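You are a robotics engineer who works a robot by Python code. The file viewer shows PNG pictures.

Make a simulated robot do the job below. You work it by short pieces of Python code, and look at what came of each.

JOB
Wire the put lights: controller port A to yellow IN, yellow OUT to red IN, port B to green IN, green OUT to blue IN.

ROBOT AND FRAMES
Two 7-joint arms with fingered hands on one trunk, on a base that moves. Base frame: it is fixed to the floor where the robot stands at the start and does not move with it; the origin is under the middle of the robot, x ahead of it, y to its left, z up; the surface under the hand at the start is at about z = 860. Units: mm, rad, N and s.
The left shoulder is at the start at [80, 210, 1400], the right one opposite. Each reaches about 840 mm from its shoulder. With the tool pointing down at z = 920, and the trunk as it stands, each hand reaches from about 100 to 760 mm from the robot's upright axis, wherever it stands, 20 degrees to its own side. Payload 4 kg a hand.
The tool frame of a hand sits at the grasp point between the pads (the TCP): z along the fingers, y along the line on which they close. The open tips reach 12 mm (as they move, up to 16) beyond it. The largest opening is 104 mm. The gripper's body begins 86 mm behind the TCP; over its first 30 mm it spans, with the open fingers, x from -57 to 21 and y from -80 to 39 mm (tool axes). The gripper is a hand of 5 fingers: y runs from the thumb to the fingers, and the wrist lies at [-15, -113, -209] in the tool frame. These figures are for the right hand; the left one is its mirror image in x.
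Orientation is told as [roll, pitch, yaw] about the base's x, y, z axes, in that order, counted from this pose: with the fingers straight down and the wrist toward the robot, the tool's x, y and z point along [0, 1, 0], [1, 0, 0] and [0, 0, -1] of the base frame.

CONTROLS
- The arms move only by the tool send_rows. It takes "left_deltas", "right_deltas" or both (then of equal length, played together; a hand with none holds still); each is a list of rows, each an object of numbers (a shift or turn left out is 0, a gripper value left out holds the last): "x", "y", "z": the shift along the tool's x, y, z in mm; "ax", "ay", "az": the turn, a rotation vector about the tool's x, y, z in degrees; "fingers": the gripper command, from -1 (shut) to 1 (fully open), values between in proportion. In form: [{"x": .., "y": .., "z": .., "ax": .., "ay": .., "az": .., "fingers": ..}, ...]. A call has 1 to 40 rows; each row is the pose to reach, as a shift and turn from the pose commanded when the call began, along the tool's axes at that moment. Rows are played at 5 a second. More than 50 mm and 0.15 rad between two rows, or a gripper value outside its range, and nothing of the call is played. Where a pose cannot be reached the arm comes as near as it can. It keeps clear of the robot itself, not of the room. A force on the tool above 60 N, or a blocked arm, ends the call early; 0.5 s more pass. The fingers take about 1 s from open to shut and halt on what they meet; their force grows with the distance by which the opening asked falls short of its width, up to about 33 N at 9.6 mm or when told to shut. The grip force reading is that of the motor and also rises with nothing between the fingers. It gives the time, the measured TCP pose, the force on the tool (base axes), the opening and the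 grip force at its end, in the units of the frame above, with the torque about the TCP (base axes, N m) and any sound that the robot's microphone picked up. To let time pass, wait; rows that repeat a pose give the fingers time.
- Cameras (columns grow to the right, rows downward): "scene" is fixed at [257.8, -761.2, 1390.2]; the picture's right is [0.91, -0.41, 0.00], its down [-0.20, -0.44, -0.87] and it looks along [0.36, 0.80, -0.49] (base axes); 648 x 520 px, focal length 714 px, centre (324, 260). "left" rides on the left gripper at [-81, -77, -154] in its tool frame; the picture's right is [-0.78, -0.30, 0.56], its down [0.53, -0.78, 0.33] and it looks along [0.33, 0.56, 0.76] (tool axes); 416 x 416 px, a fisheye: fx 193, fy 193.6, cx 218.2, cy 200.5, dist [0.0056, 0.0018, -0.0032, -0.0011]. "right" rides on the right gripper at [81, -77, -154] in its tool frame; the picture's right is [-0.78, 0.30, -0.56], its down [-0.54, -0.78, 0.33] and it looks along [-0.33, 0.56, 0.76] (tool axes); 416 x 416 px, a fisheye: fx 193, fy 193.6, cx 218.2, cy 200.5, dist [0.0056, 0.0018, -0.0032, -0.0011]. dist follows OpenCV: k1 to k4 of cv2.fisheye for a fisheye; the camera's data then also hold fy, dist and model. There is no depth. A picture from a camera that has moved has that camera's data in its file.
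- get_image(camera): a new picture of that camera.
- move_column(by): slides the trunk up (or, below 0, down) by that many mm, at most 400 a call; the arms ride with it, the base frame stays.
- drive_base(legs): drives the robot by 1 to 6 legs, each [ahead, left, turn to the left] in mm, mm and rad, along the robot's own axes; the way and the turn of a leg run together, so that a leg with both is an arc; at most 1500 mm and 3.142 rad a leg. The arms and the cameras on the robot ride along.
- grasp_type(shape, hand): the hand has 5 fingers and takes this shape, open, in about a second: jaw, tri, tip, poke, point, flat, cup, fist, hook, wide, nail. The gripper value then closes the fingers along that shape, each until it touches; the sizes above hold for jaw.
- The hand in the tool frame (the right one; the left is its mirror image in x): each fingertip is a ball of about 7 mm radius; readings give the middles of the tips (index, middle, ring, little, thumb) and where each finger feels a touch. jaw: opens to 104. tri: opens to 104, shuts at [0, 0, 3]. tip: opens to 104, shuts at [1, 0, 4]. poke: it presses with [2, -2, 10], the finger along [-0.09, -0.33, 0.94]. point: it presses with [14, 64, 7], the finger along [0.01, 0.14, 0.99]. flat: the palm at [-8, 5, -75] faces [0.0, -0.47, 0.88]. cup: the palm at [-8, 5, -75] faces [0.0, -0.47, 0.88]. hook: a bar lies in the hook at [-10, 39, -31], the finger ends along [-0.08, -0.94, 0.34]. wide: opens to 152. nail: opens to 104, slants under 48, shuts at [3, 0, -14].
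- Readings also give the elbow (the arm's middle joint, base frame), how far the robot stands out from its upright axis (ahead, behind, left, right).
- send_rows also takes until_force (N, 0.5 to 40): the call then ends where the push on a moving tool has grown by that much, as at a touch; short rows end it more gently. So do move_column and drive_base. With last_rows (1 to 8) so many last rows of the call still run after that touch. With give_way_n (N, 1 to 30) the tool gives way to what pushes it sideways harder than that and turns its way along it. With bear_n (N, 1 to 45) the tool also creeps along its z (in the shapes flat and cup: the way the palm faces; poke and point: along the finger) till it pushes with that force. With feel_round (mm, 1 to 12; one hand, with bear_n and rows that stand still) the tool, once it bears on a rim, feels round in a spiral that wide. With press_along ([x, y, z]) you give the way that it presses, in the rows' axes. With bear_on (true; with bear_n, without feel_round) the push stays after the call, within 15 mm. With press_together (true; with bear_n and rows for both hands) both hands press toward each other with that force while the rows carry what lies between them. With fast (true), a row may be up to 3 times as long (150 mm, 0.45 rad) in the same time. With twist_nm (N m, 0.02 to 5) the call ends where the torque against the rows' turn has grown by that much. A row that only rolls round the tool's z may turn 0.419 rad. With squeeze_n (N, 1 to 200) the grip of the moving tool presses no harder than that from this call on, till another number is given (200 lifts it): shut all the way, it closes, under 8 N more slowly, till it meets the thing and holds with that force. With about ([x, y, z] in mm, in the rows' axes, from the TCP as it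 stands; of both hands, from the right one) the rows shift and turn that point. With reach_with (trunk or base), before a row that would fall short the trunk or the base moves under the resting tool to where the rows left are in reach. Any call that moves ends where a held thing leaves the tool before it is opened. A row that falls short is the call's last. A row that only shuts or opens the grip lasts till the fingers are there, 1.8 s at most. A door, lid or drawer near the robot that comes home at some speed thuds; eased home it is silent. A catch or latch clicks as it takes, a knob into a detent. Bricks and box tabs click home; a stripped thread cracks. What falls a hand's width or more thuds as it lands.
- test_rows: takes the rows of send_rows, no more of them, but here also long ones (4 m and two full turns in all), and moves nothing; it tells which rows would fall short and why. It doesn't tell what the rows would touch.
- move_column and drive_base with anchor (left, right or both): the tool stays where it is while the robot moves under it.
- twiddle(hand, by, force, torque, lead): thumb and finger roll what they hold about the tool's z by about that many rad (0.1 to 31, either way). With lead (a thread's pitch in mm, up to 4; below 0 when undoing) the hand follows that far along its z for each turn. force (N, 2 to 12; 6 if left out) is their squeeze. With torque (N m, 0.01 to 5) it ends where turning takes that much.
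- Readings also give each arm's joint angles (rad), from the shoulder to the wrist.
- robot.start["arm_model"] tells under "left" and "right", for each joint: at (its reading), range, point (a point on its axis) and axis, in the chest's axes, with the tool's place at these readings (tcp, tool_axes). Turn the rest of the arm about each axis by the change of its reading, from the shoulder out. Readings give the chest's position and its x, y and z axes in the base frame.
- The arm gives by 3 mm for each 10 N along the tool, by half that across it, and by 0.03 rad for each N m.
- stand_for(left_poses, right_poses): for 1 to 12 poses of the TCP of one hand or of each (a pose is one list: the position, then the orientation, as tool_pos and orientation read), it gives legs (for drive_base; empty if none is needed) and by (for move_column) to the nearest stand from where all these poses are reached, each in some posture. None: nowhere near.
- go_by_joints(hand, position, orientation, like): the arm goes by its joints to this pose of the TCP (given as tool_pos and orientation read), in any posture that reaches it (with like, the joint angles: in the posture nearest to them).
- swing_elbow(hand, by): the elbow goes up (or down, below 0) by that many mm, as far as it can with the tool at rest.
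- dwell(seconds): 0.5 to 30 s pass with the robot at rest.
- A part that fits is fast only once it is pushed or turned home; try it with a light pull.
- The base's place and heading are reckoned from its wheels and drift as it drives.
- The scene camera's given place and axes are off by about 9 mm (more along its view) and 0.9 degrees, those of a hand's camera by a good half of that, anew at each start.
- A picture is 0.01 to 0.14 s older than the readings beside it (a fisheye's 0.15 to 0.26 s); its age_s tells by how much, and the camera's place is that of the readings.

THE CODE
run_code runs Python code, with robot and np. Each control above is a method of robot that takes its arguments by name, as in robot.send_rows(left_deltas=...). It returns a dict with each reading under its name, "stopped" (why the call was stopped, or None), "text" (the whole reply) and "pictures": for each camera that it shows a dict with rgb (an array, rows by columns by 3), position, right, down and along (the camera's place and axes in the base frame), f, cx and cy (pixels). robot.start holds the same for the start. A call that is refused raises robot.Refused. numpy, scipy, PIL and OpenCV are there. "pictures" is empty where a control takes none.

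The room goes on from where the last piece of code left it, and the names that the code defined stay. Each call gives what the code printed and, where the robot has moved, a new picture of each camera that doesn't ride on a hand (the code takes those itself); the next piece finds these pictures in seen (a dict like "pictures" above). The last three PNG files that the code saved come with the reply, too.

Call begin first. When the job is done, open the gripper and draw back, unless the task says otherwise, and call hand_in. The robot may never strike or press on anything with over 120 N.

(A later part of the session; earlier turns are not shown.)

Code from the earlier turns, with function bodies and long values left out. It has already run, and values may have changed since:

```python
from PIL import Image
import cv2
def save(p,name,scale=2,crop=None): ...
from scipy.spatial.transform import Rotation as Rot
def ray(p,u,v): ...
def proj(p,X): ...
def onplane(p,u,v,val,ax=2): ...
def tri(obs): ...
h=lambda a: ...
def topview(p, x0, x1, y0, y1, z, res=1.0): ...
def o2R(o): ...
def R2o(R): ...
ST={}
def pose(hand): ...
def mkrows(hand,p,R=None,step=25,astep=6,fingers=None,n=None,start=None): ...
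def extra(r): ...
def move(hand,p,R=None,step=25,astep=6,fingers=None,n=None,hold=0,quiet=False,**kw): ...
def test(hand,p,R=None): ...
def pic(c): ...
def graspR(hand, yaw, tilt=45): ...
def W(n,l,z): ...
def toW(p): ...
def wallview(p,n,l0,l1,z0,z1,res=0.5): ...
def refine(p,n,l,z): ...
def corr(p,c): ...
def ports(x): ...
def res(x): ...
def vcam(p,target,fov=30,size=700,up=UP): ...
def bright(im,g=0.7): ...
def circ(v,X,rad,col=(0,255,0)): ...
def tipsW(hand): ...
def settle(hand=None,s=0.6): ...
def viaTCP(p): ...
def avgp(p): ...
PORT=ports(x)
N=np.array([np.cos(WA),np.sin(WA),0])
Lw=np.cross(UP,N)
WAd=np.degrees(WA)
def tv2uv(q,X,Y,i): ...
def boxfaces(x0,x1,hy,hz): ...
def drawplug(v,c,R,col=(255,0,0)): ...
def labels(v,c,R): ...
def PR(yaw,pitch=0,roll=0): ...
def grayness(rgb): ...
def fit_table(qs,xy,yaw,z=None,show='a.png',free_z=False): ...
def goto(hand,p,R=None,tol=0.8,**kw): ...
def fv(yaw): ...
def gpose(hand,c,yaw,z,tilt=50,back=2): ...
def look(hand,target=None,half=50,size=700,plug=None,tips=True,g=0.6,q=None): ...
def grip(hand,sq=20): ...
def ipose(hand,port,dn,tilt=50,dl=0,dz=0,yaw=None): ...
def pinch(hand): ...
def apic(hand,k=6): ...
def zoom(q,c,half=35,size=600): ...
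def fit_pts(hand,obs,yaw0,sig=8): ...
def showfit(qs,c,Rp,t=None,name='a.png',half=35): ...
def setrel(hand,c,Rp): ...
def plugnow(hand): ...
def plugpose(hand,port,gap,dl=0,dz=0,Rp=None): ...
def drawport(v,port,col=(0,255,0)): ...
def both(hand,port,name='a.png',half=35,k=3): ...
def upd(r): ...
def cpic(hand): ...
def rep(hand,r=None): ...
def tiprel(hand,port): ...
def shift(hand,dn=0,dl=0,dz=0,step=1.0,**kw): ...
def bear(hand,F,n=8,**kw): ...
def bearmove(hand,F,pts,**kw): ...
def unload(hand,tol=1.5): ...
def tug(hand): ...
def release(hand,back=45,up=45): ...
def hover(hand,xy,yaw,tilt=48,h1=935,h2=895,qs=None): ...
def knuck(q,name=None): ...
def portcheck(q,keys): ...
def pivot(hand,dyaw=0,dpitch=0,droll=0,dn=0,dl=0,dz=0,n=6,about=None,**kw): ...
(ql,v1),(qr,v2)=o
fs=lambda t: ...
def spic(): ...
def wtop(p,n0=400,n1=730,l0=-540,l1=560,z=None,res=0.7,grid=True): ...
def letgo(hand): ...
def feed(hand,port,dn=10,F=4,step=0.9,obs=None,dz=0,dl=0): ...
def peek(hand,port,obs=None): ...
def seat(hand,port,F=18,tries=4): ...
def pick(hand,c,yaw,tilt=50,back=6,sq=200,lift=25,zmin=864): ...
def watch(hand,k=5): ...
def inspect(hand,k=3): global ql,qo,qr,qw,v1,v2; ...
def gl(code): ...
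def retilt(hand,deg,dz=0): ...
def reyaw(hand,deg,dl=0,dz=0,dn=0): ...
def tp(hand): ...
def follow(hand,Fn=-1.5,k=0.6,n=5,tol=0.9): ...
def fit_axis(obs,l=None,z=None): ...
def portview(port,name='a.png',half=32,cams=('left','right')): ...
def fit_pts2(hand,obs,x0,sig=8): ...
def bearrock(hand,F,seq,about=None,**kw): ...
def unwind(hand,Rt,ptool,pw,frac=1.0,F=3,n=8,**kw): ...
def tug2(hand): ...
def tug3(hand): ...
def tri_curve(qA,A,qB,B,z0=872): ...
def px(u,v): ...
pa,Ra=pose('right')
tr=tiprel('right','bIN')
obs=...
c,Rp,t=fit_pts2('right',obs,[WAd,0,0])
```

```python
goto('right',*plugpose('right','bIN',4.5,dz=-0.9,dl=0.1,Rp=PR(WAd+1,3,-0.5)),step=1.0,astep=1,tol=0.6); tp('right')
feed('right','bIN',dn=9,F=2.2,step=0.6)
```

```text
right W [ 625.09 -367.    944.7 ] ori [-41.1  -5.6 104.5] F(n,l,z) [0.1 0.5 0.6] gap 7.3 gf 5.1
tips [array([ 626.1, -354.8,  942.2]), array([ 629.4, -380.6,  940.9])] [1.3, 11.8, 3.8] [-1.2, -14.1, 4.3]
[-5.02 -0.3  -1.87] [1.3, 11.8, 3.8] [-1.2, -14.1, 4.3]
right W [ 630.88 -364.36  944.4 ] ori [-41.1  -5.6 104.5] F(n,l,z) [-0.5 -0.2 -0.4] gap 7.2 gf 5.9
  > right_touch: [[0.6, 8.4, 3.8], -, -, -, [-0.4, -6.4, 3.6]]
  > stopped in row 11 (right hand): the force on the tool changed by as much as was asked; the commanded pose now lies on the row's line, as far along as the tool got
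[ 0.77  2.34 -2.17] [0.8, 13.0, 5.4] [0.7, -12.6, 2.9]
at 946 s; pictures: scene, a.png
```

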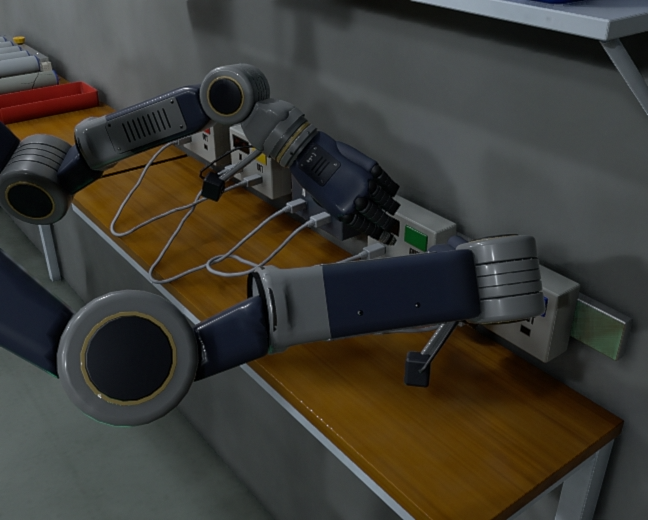

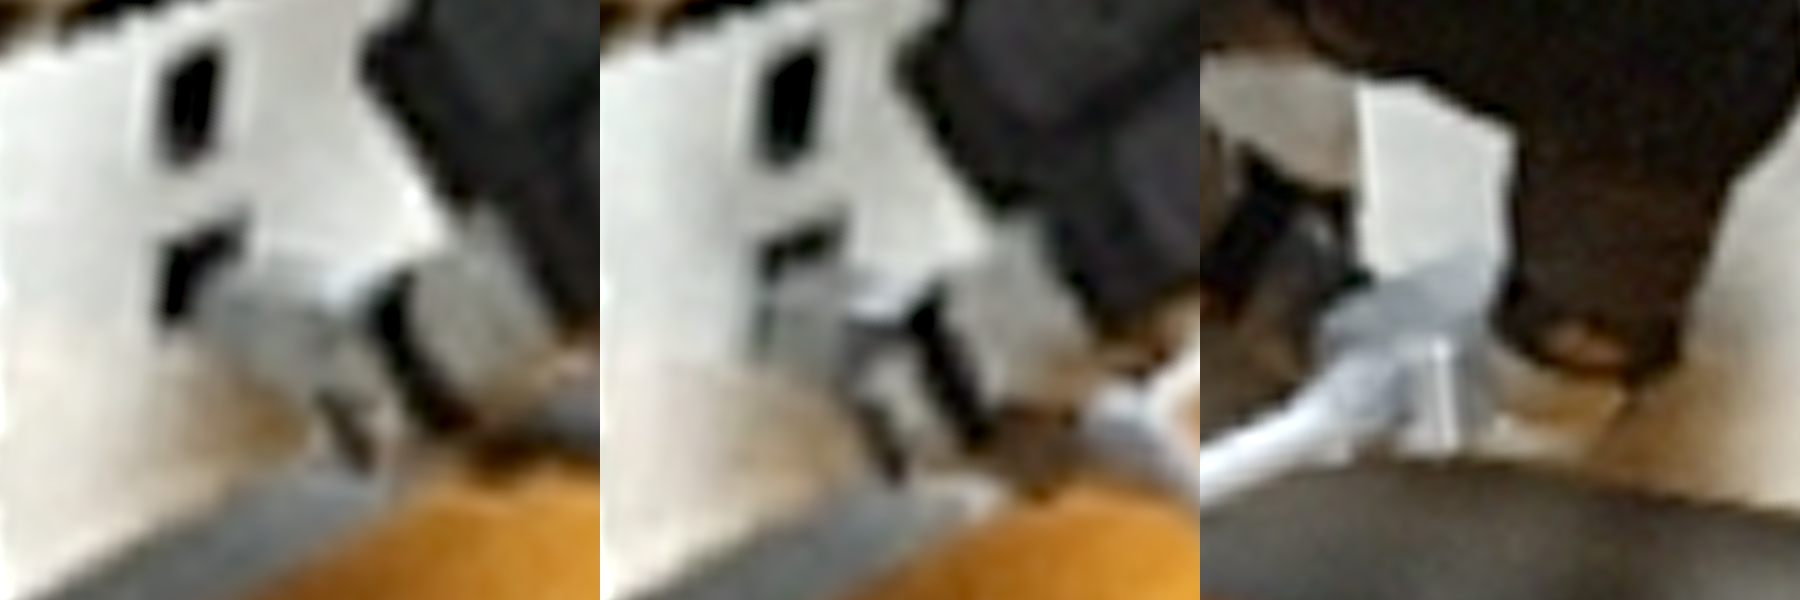

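```python
shift('right',dn=-2.2,dl=-1.5,dz=2.4,step=0.7,hold=2); tp('right'); settle(); print(tiprel('right','bIN'))
peek('right','bIN')
```

```text
right W [ 626.91 -367.08  947.4 ] ori [-41.1  -5.6 104.5] F(n,l,z) [-0.7  0.5  0.1] gap 7.5 gf 3.8
  > right_touch: [[0.6, 8.3, 4.4], -, -, -, [-1.2, -6.8, 4.2]]
tips [array([ 628.2, -354.7,  945.2]), array([ 630.2, -379.5,  944.9])] [0.9, 12.1, 3.7] [-1.3, -12.7, 2.8]
[-3.19 -0.38  0.83]
[-3.25  0.07  0.78] [0.9, 12.1, 3.7] [-1.3, -12.7, 2.8]
at 949 s; pictures: scene, a.png
```

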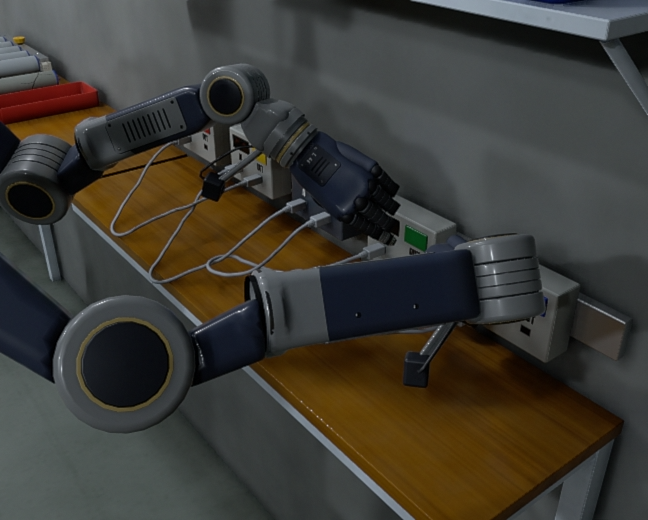

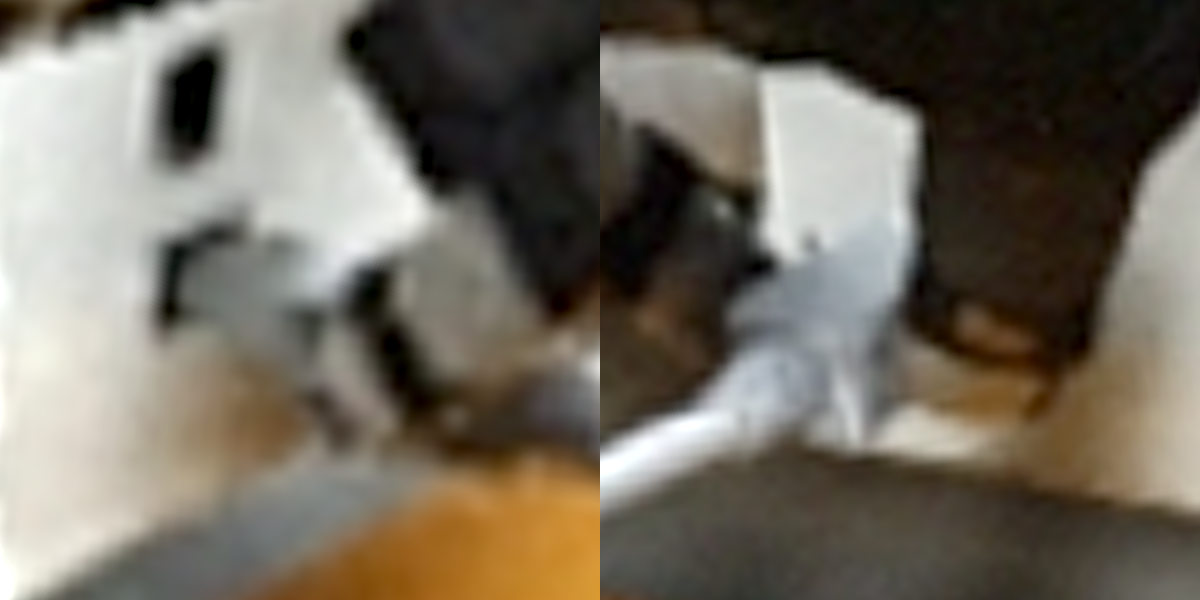

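```python
feed('right','bIN',dn=7,F=2.2,step=0.6)
```

```text
[-3.25  0.07  0.78] [0.9, 12.1, 3.7] [-1.3, -12.7, 2.8]
right W [ 633.92 -366.86  947.9 ] ori [-41.1  -5.6 104.5] F(n,l,z) [-1.2  0.1 -1.3] gap 6.0 gf 6.0
  > right_touch: [[0.7, 8.2, 3.7], -, -, -, [-1.1, -6.6, 4.3]]
  > stopped in row 12 (right hand): the force on the tool changed by as much as was asked; the commanded pose now lies on the row's line, as far along as the tool got
[ 3.81 -0.16  1.33] [0.3, 13.2, 5.4] [0.8, -12.1, 3.0]
at 953 s; pictures: scene, a.png
```

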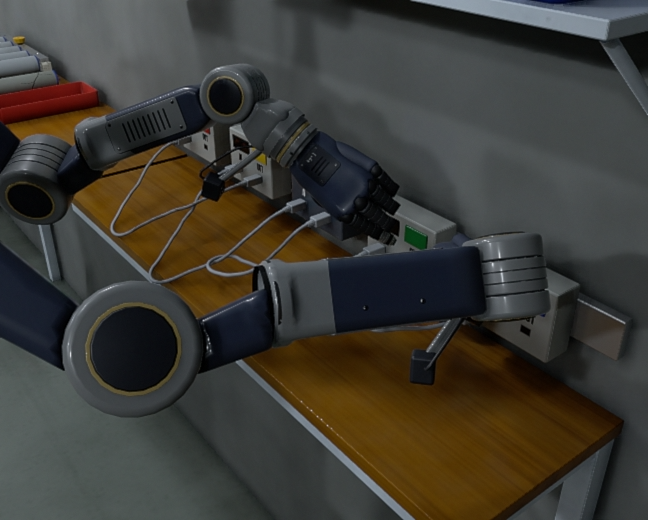

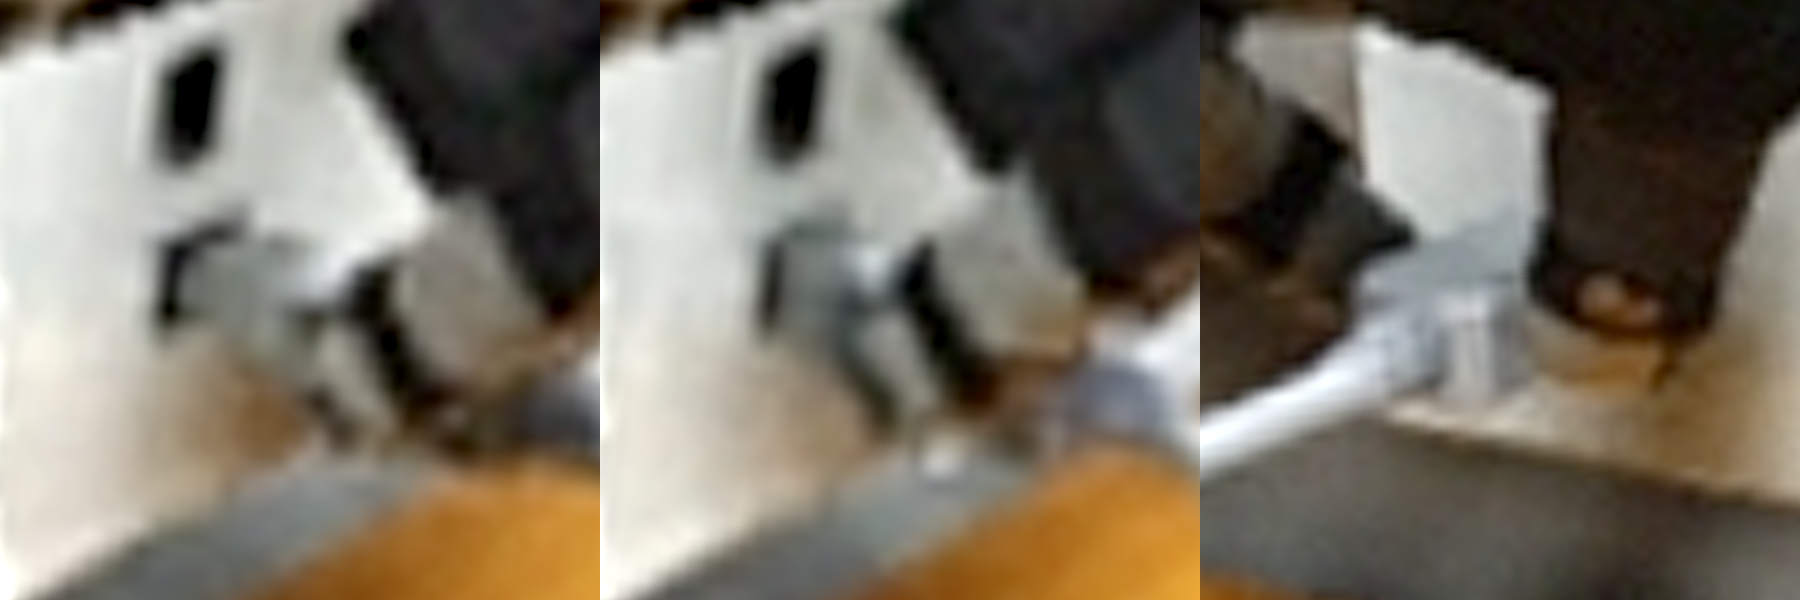

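```python
seq=[(1,0,0,0,0),(2,0,1.5,0,0),(3,-1,3,0,0),(4,-1,1,0,0),(4,0,-1.5,0,0),(3,0,-3,0,0),(3,0,-1.5,0,0),(3,0,0,0,0),(3,0,0,0,0)]
r=bearrock('right',6,seq); inspect('right')
```

```text
right W [ 639.18 -369.02  946.4 ] ori [-41.   -5.5 107.3] F(n,l,z) [-4.2 -0.3  0. ] gap 8.0 gf 9.9
  > right_touch: [[0.8, 8.0, 4.0], -, -, -, [0.2, -7.1, 3.9]]
tips [array([ 640.4, -356. ,  943.2]), array([ 641.9, -380.8,  943.6])] [1.1, 12.5, 4.9] [-0.2, -12.2, 2.3]
right W [ 639.72 -368.71  947.81] ori [-41.   -5.4 107.3] F(n,l,z) [-4.2 -0.3  0. ] gap 8.0 gf 9.9
[1.1, 12.5, 4.9] [-0.2, -12.2, 2.3]
at 956 s; pictures: scene, a.png
```

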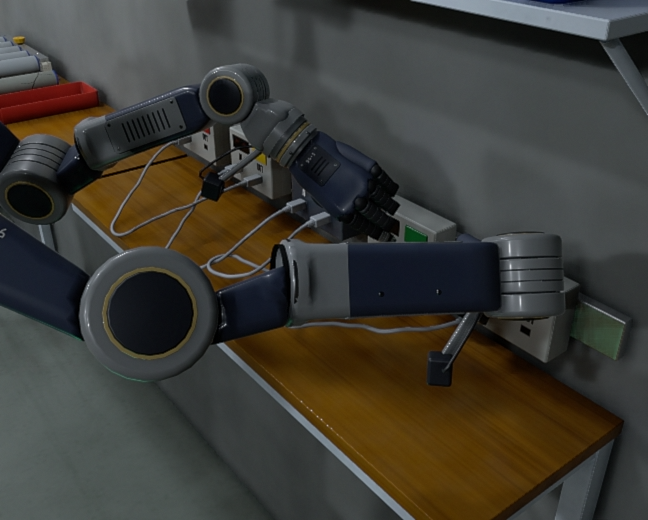

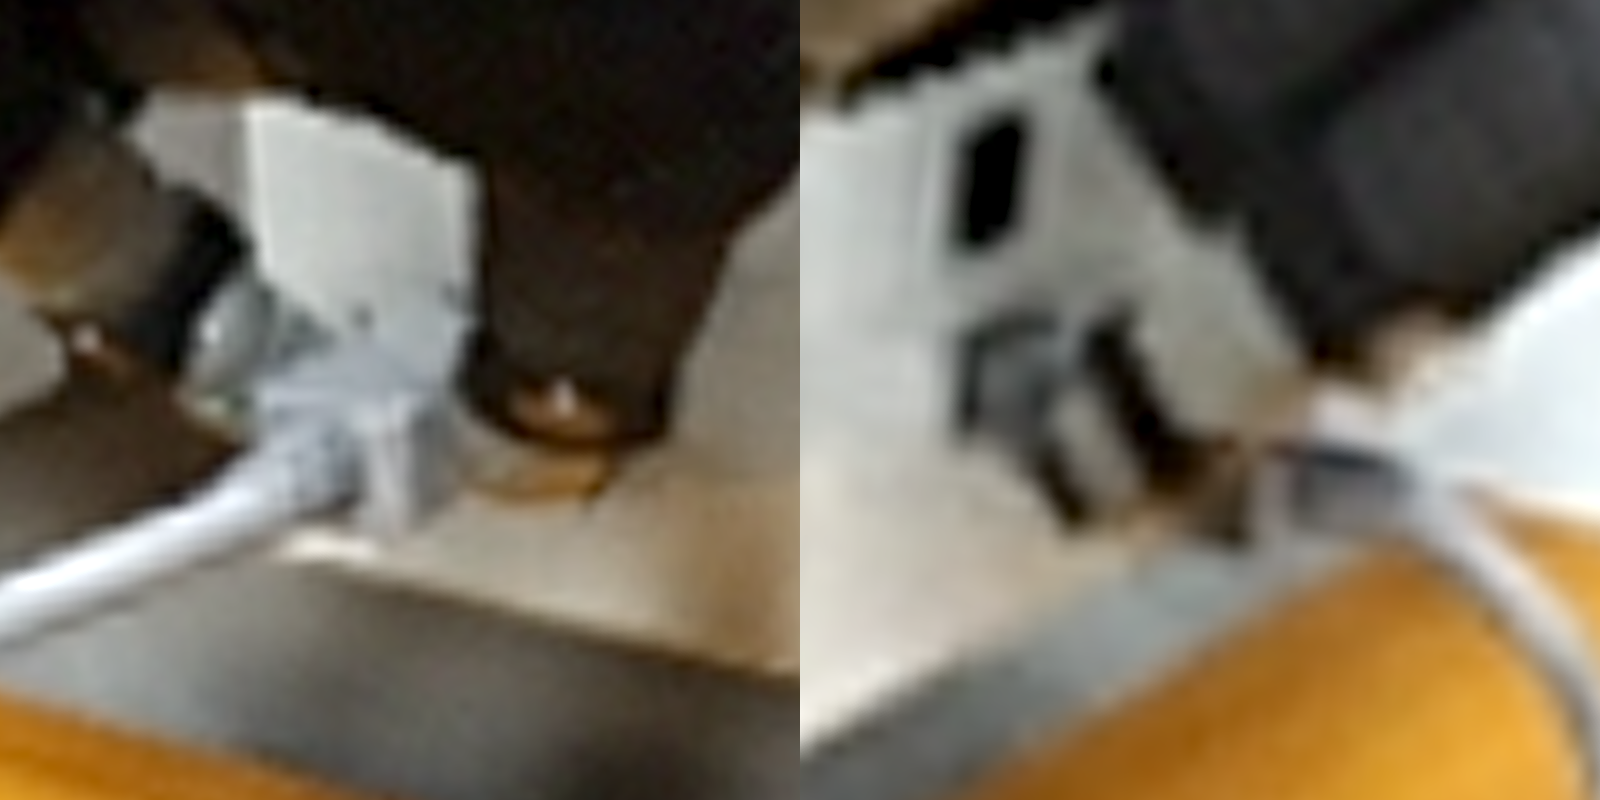

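```python
T=np.array(ST['right_fingertips']); q0=(T[0]+T[4])/2; pw=pinch('right')
Rt=Rot.from_rotvec(N*np.radians(3)).as_matrix()@graspR('right',WAd+5,60)
print(np.degrees(Rot.from_matrix(pose('right')[1].T@Rt).as_rotvec()), toW(Rt[:,1]), toW(pose('right')[1][:,1]))
Rt=graspR('right',WAd+5,60)
r=unwind('right',Rt,q0,pw+W(0,0.3,-0.8),F=4,n=10)
inspect('right')
```

```text
[  1.6  -19.22  -1.86] [-0.09  0.99  0.05] [-0.09  0.99  0.09]
right W [ 639.26 -369.14  944.4 ] ori [-60.   -0.2 107.3] F(n,l,z) [-5.8  0.6  1. ] gap 8.0 gf 9.2
  > right_touch: [[1.6, 8.5, 4.2], -, -, -, [-0.7, -6.8, 3.1]]
tips [array([ 641.8, -356.3,  941. ]), array([ 642.9, -380. ,  942.4])] [1.1, 12.5, 4.9] [0.3, -11.2, 3.3]
right W [ 639.02 -368.82  945.17] ori [-60.   -0.2 107.3] F(n,l,z) [-5.8  0.6  1. ] gap 8.0 gf 9.2
[1.1, 12.5, 4.9] [0.3, -11.2, 3.3]
at 959 s; pictures: scene, a.png
```

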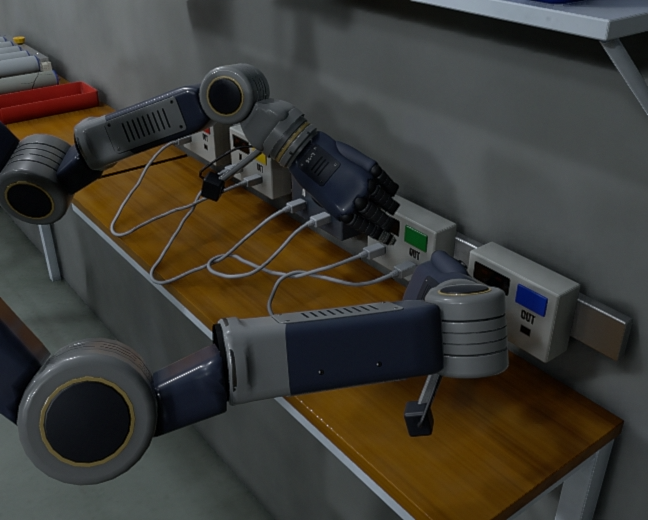

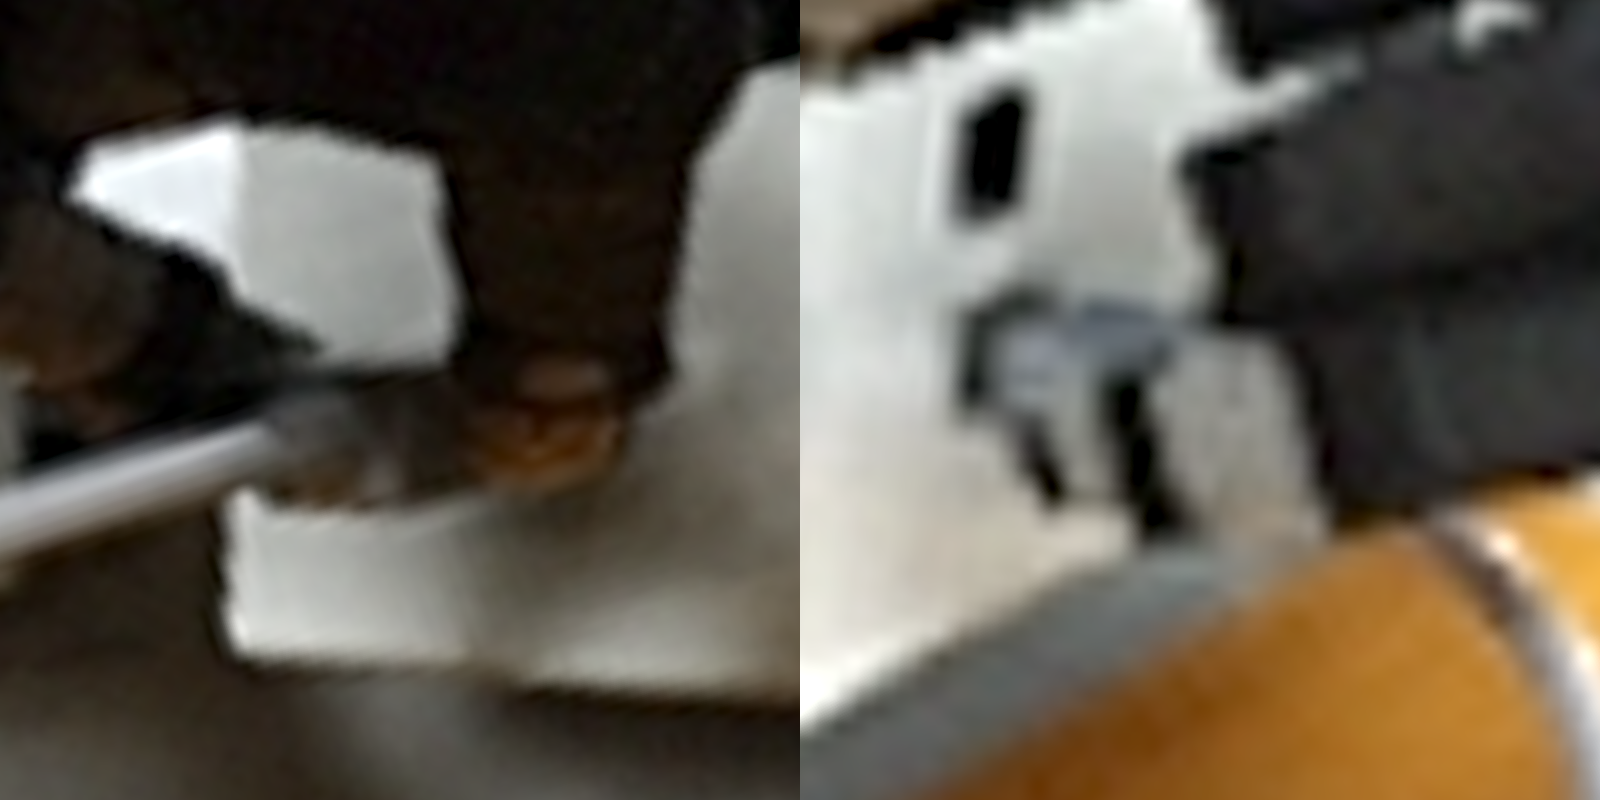

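```python
r=upd(robot.send_rows(right_deltas=[{'fingers':-1}]*2,squeeze_n=200)); rep('right'); tp('right')
r=bearmove('right',14,[(0,0.35*i) for i in range(1,5)]); tp('right')
if 'heard' not in r['text']:
    Fm=toW(r['right_ft_force']); dl,dz=np.clip(Fm[1:]*0.6,-1.5,1.5); dl-=0.4; dz+=0.4
    r=bearmove('right',25,[(dl*s,dz*s) for s in (.25,.5,.75,1,1,1,1,1)]); tp('right')
inspect('right')
```

```text
right W [ 639.33 -369.77  945.9 ] ori [-60.   -0.2 107.1] F(n,l,z) [-4.1 -1.   0.2] gap 7.0 gf 33.0
tips [array([ 641.7, -356.9,  943.1]), array([ 642.4, -379.4,  944.7])] [0.7, 12.6, 4.4] [-0.1, -9.9, 2.5]
right W [ 641.14 -370.36  947.  ] ori [-60.   -0.1 107.3] F(n,l,z) [-11.3  -0.9  -1.1] gap 7.1 gf 33.2
  > right_touch: [[1.5, 11.6, 3.8], -, -, -, [0.4, -3.4, 2.9]]
tips [array([ 642.6, -355.7,  944.5]), array([ 643.6, -378.8,  945.7])] [0.8, 14.5, 3.6] [0.3, -8.6, 2.1]
right W [ 648.37 -371.    947.5 ] ori [-59.8  -0.1 107.4] F(n,l,z) [-23.3  -3.7   2.7] gap 9.2 gf 33.3
  > right_touch: [[1.1, 11.9, 4.7], -, -, -, [2.1, -3.6, 1.6]]
  > heard: snap
tips [array([ 649.8, -355.5,  944.2]), array([ 649.9, -378.7,  945. ])] [1.4, 15.3, 4.1] [1.7, -7.8, 2.0]
right W [ 649.09 -371.12  947.45] ori [-59.7  -0.1 107.5] F(n,l,z) [-23.3  -3.7   2.7] gap 9.2 gf 33.3
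[1.4, 15.3, 4.1] [1.7, -7.8, 2.0]
at 962 s; pictures: scene, a.png
```

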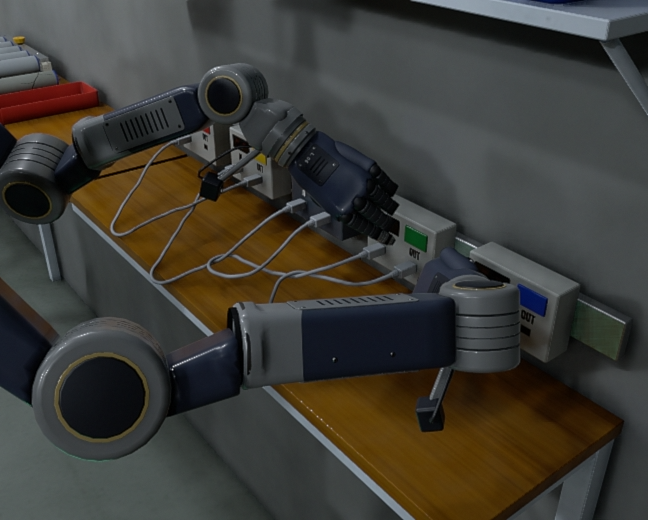

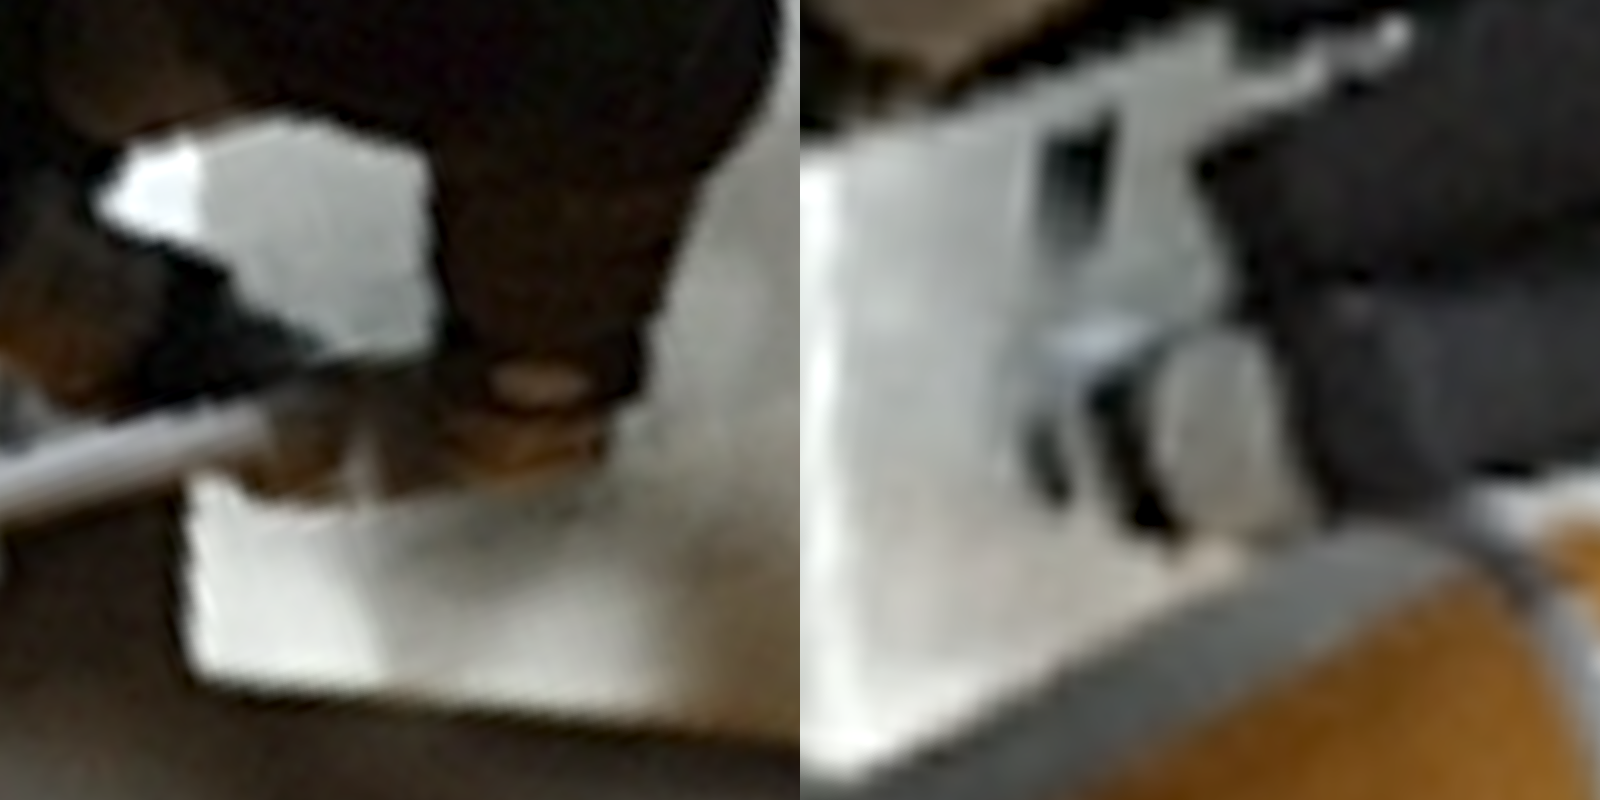

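```python
unload('right',tol=2)
pa=pinch('right'); r=shift('right',dn=-5,step=0.5,until_force=4.5); print('pinch moved',toW(pinch('right')-pa), r['stopped'])
unload('right',tol=2); release('right',back=50,up=45)
vs=portview('bIN',name='a.png')
```

```text
unloaded [-0.57  1.49  1.55]
right W [ 647.13 -371.04  947.7 ] ori [-60.2   0.  107.1] F(n,l,z) [ 2.6  0.6 -0.7] gap 6.8 gf 32.8
  > right_touch: [[0.6, 11.8, 3.2], -, -, -, [1.9, -3.4, 2.1]]
  > stopped in row 8 (right hand): the force on the tool changed by as much as was asked; the commanded pose now lies on the row's line, as far along as the tool got
pinch moved [ 1.03  0.96 -0.42] stopped in row 8 (right hand): the force on the tool changed by as much as was asked; the commanded pose now lies on the row's line, as far along as the tool got
unloaded [-0.23  0.74  0.44]
right W [ 645.76 -369.83  946.6 ] ori [-60.2   0.  107.2] F(n,l,z) [-0.6 -0.5  0. ] gap 29.4 gf 0.0
right W [ 597.21 -369.16  992.9 ] ori [-60.2   0.  107.1] F(n,l,z) [1.  0.3 0.2] gap 29.3 gf 0.1
at 976 s; pictures: scene, a.png
```

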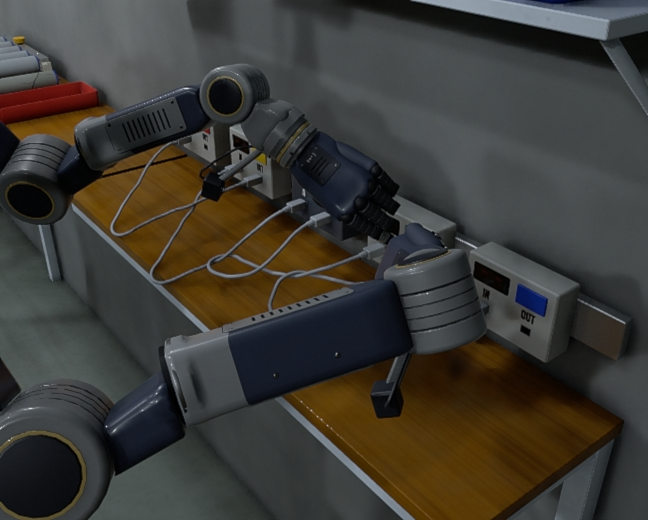

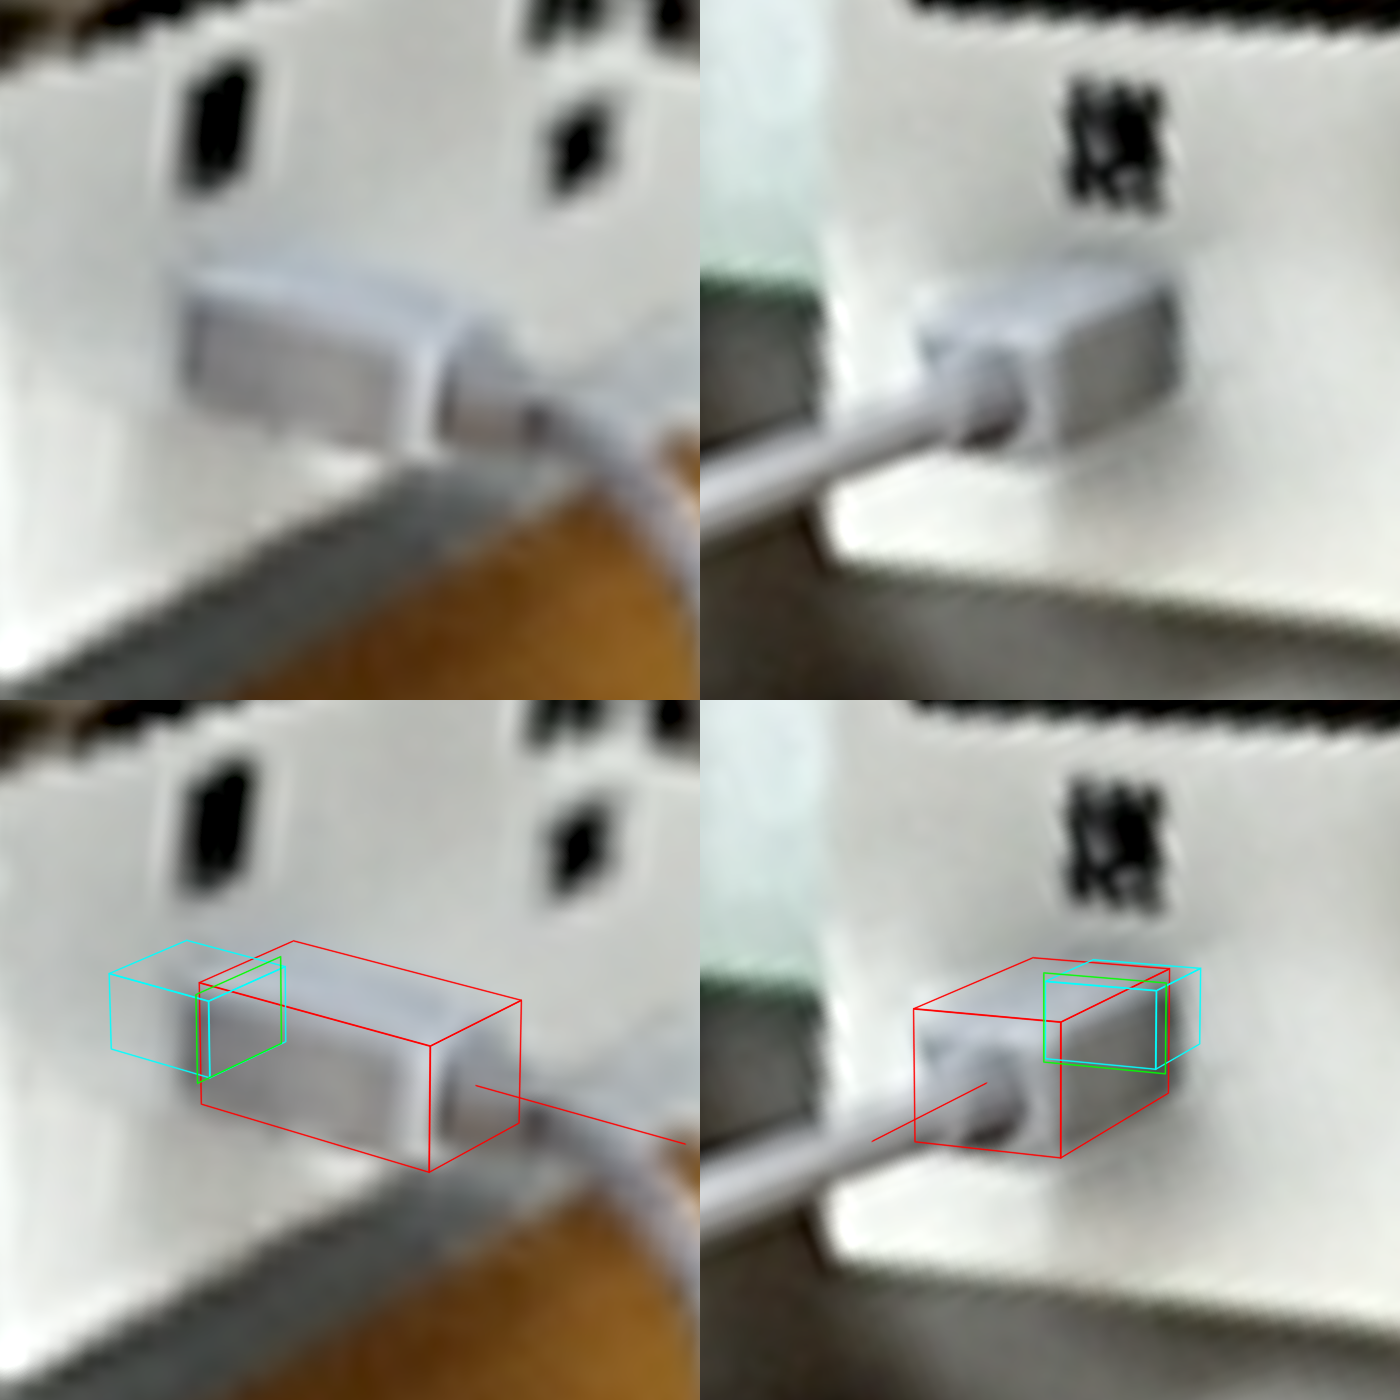

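```python
goto('right',W(500,-390,1060),graspR('right',WAd,45),step=15,astep=4,tol=5)
tiles=[]
def look(port):
    q=apic('left',3); v=zoom(q,PORT[port]-13*N,32,450); a=v['rgb'].copy(); drawplug(v,PORT[port]-14*N,PR(WAd)); cv2.putText(a,port,(8,28),0,0.9,(255,0,0),2); tiles.append(np.vstack([a,v['rgb']]))
for port in ('gOUT','gIN','B','A'):
    goto('left',W(603,toW(PORT[port])[1]+122,1012),graspR('left',WAd-12,45),step=20,tol=5); settle(); look(port)
Image.fromarray(np.hstack(tiles)).save('a.png')
```

```text
right W [ 502.43 -391.13 1060.9 ] ori [-45.    0.1 101.9] F(n,l,z) [-0.5  0.1  0.6] gap 29.3 gf 0.0
left W [ 602.11 -124.88 1012.8 ] ori [ 45.2   0.1 -89.8] F(n,l,z) [-0.2 -0.7 -0.1] gap 14.0 gf 0.1
left W [ 603.92  -64.4  1012.1 ] ori [ 45.2   0.1 -89.9] F(n,l,z) [-0.8 -0.  -0.1] gap 14.0 gf 0.0
left W [ 601.99   53.57 1009.8 ] ori [ 44.8  -0.2 -89.9] F(n,l,z) [ 0.5 -0.   0. ] gap 14.0 gf 0.0
left W [ 602.55  116.27 1012.5 ] ori [ 44.9  -0.3 -89.8] F(n,l,z) [-0.6  0.3  1. ] gap 14.0 gf 0.0
at 986 s; pictures: scene, a.png
```

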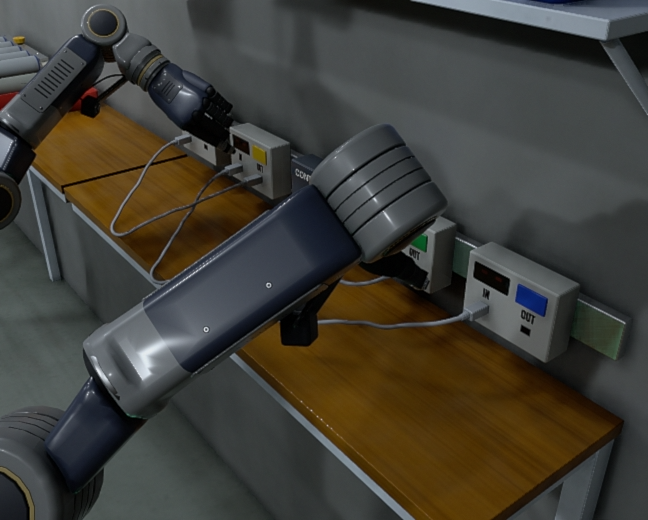

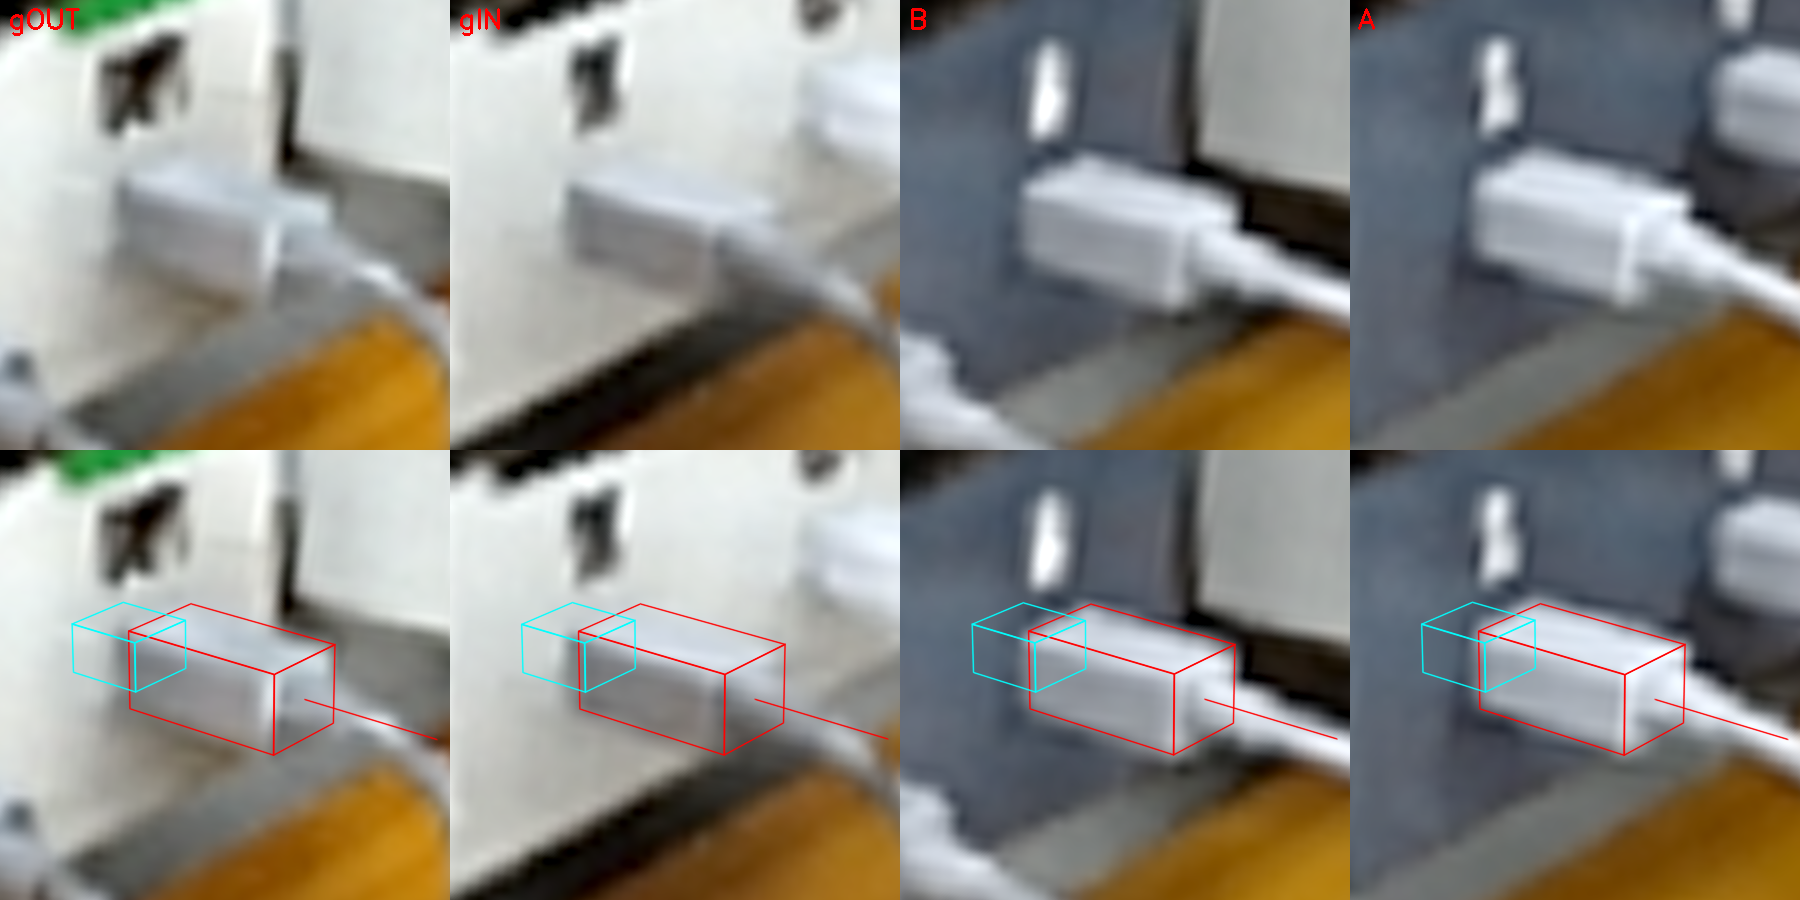

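```python
tiles=[]
for port in ('yOUT','yIN'):
    goto('left',W(600,toW(PORT[port])[1]+122,1014),graspR('left',WAd-12,45),step=20,tol=5); settle(); look(port)
look('rIN')
Image.fromarray(np.hstack(tiles)).save('a.png'); save(cpic('left'),'cam.png',2)
print(toW(np.array(ST['left_elbow']))); print(test('left',W(590,450,1020),graspR('left',WAd-12,45)))
```

```text
left W [ 600.62  233.31 1014.1 ] ori [ 45.1   0.1 -90. ] F(n,l,z) [0.3 1.2 0.3] gap 14.0 gf 0.1
left W [ 600.82  299.56 1014.5 ] ori [ 44.6   0.1 -89.8] F(n,l,z) [-0.3 -1.3 -0.1] gap 14.0 gf 0.1
[ 279.44  296.57 1017.3 ]
every row is in reach
left fingertips at the last pose, as now bent (base frame): [[484.0, 548.0, 1017.0], [453.0, 566.0, 1059.0], [460.0, 570.0, 1076.0], [463.0, 571.0, 1088.0], [483.0, 579.0, 1018.0]]
at 991 s; pictures: scene, a.png, cam.png
```

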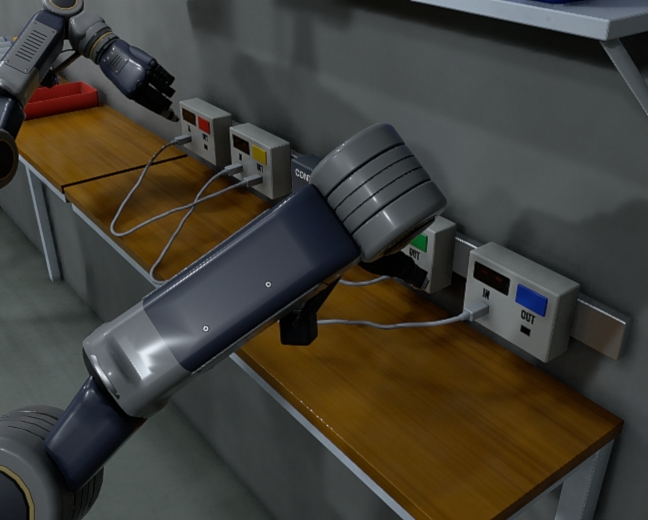

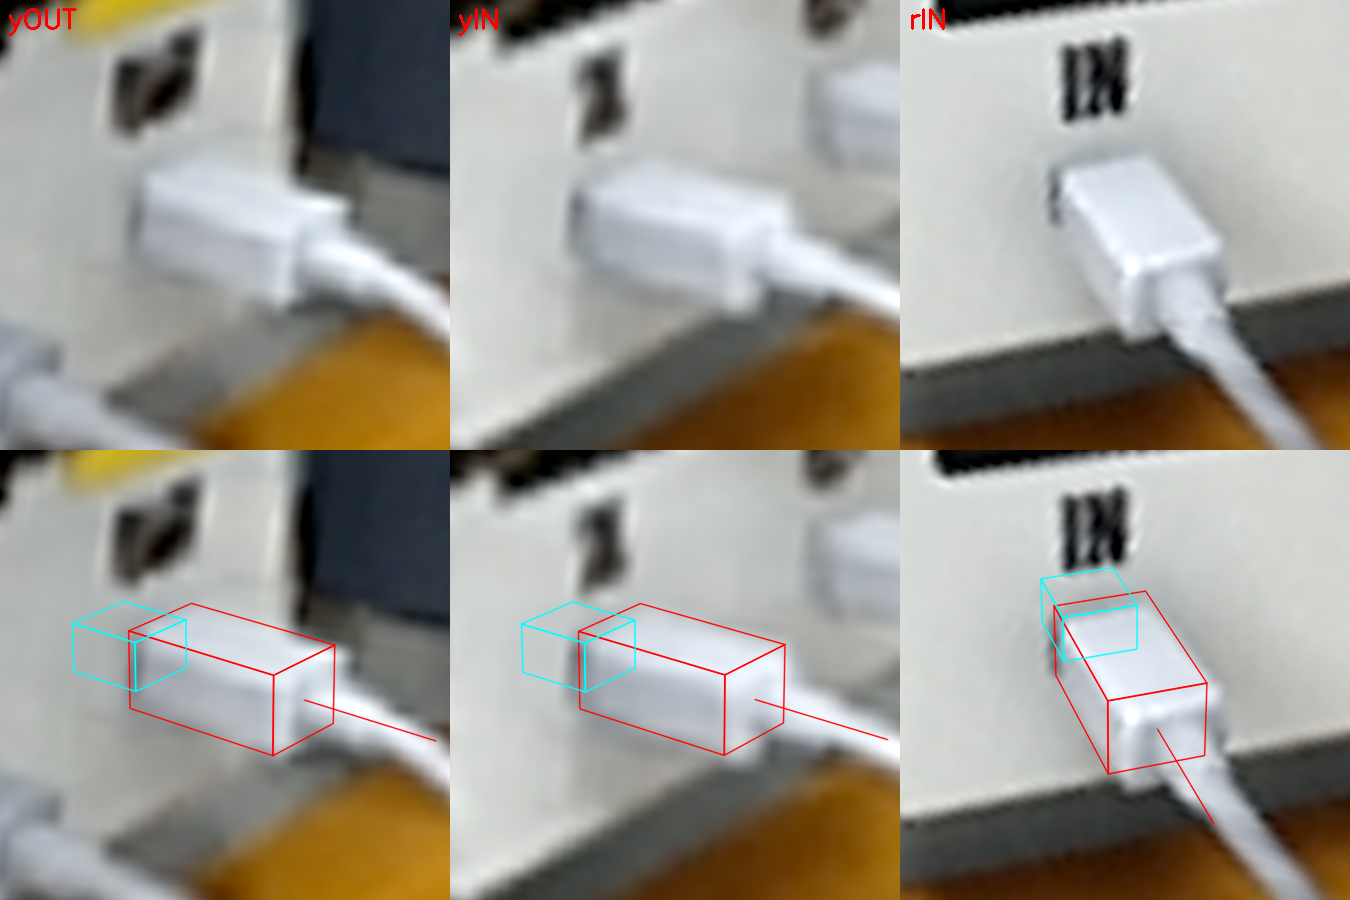

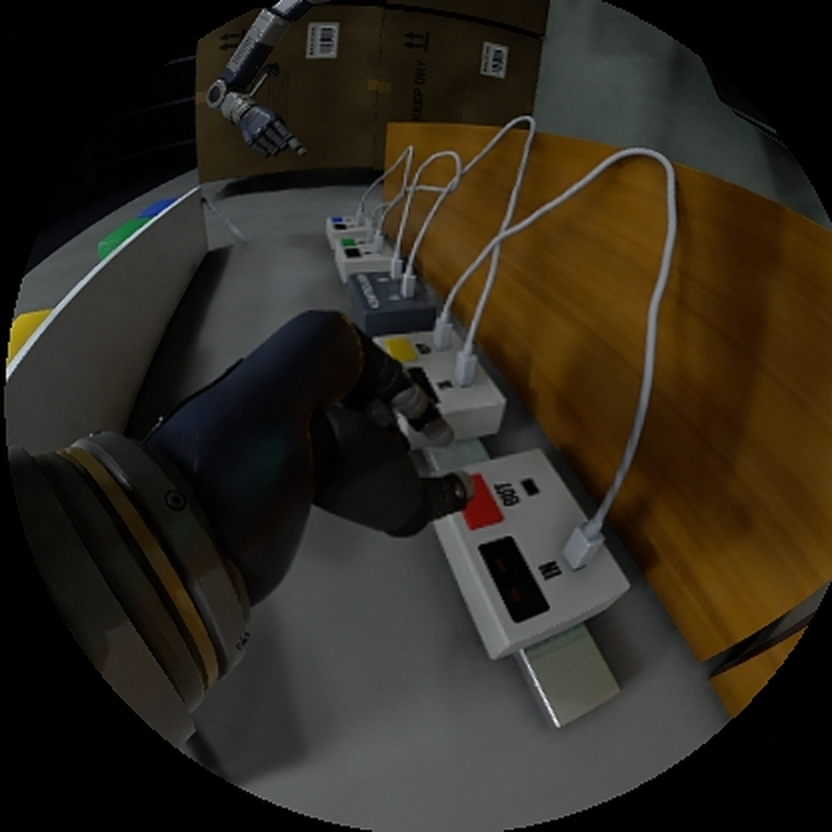

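```python
goto('left',W(600,toW(PORT['rIN'])[1]+120,1014),graspR('left',WAd-12,45),step=18,tol=5); settle()
q=apic('left',6); v=zoom(q,PORT['rIN']-13*N,32,700); a=v['rgb'].copy(); drawplug(v,PORT['rIN']-14*N,PR(WAd)); drawport(v,'rIN')
Image.fromarray(np.hstack([a,v['rgb']])).save('a.png')
PORT.setdefault('rOUT',PORT['rIN']-60*Lw); portcheck(q,['rOUT'])
```

```text
left W [ 598.86  475.14 1013.2 ] ori [ 45.   -0.2 -89.9] F(n,l,z) [ 0.3 -1.   0.4] gap 14.0 gf 0.1
rOUT seen - model: dl -3.0 dz -0.4
at 994 s; pictures: scene, a.png
```

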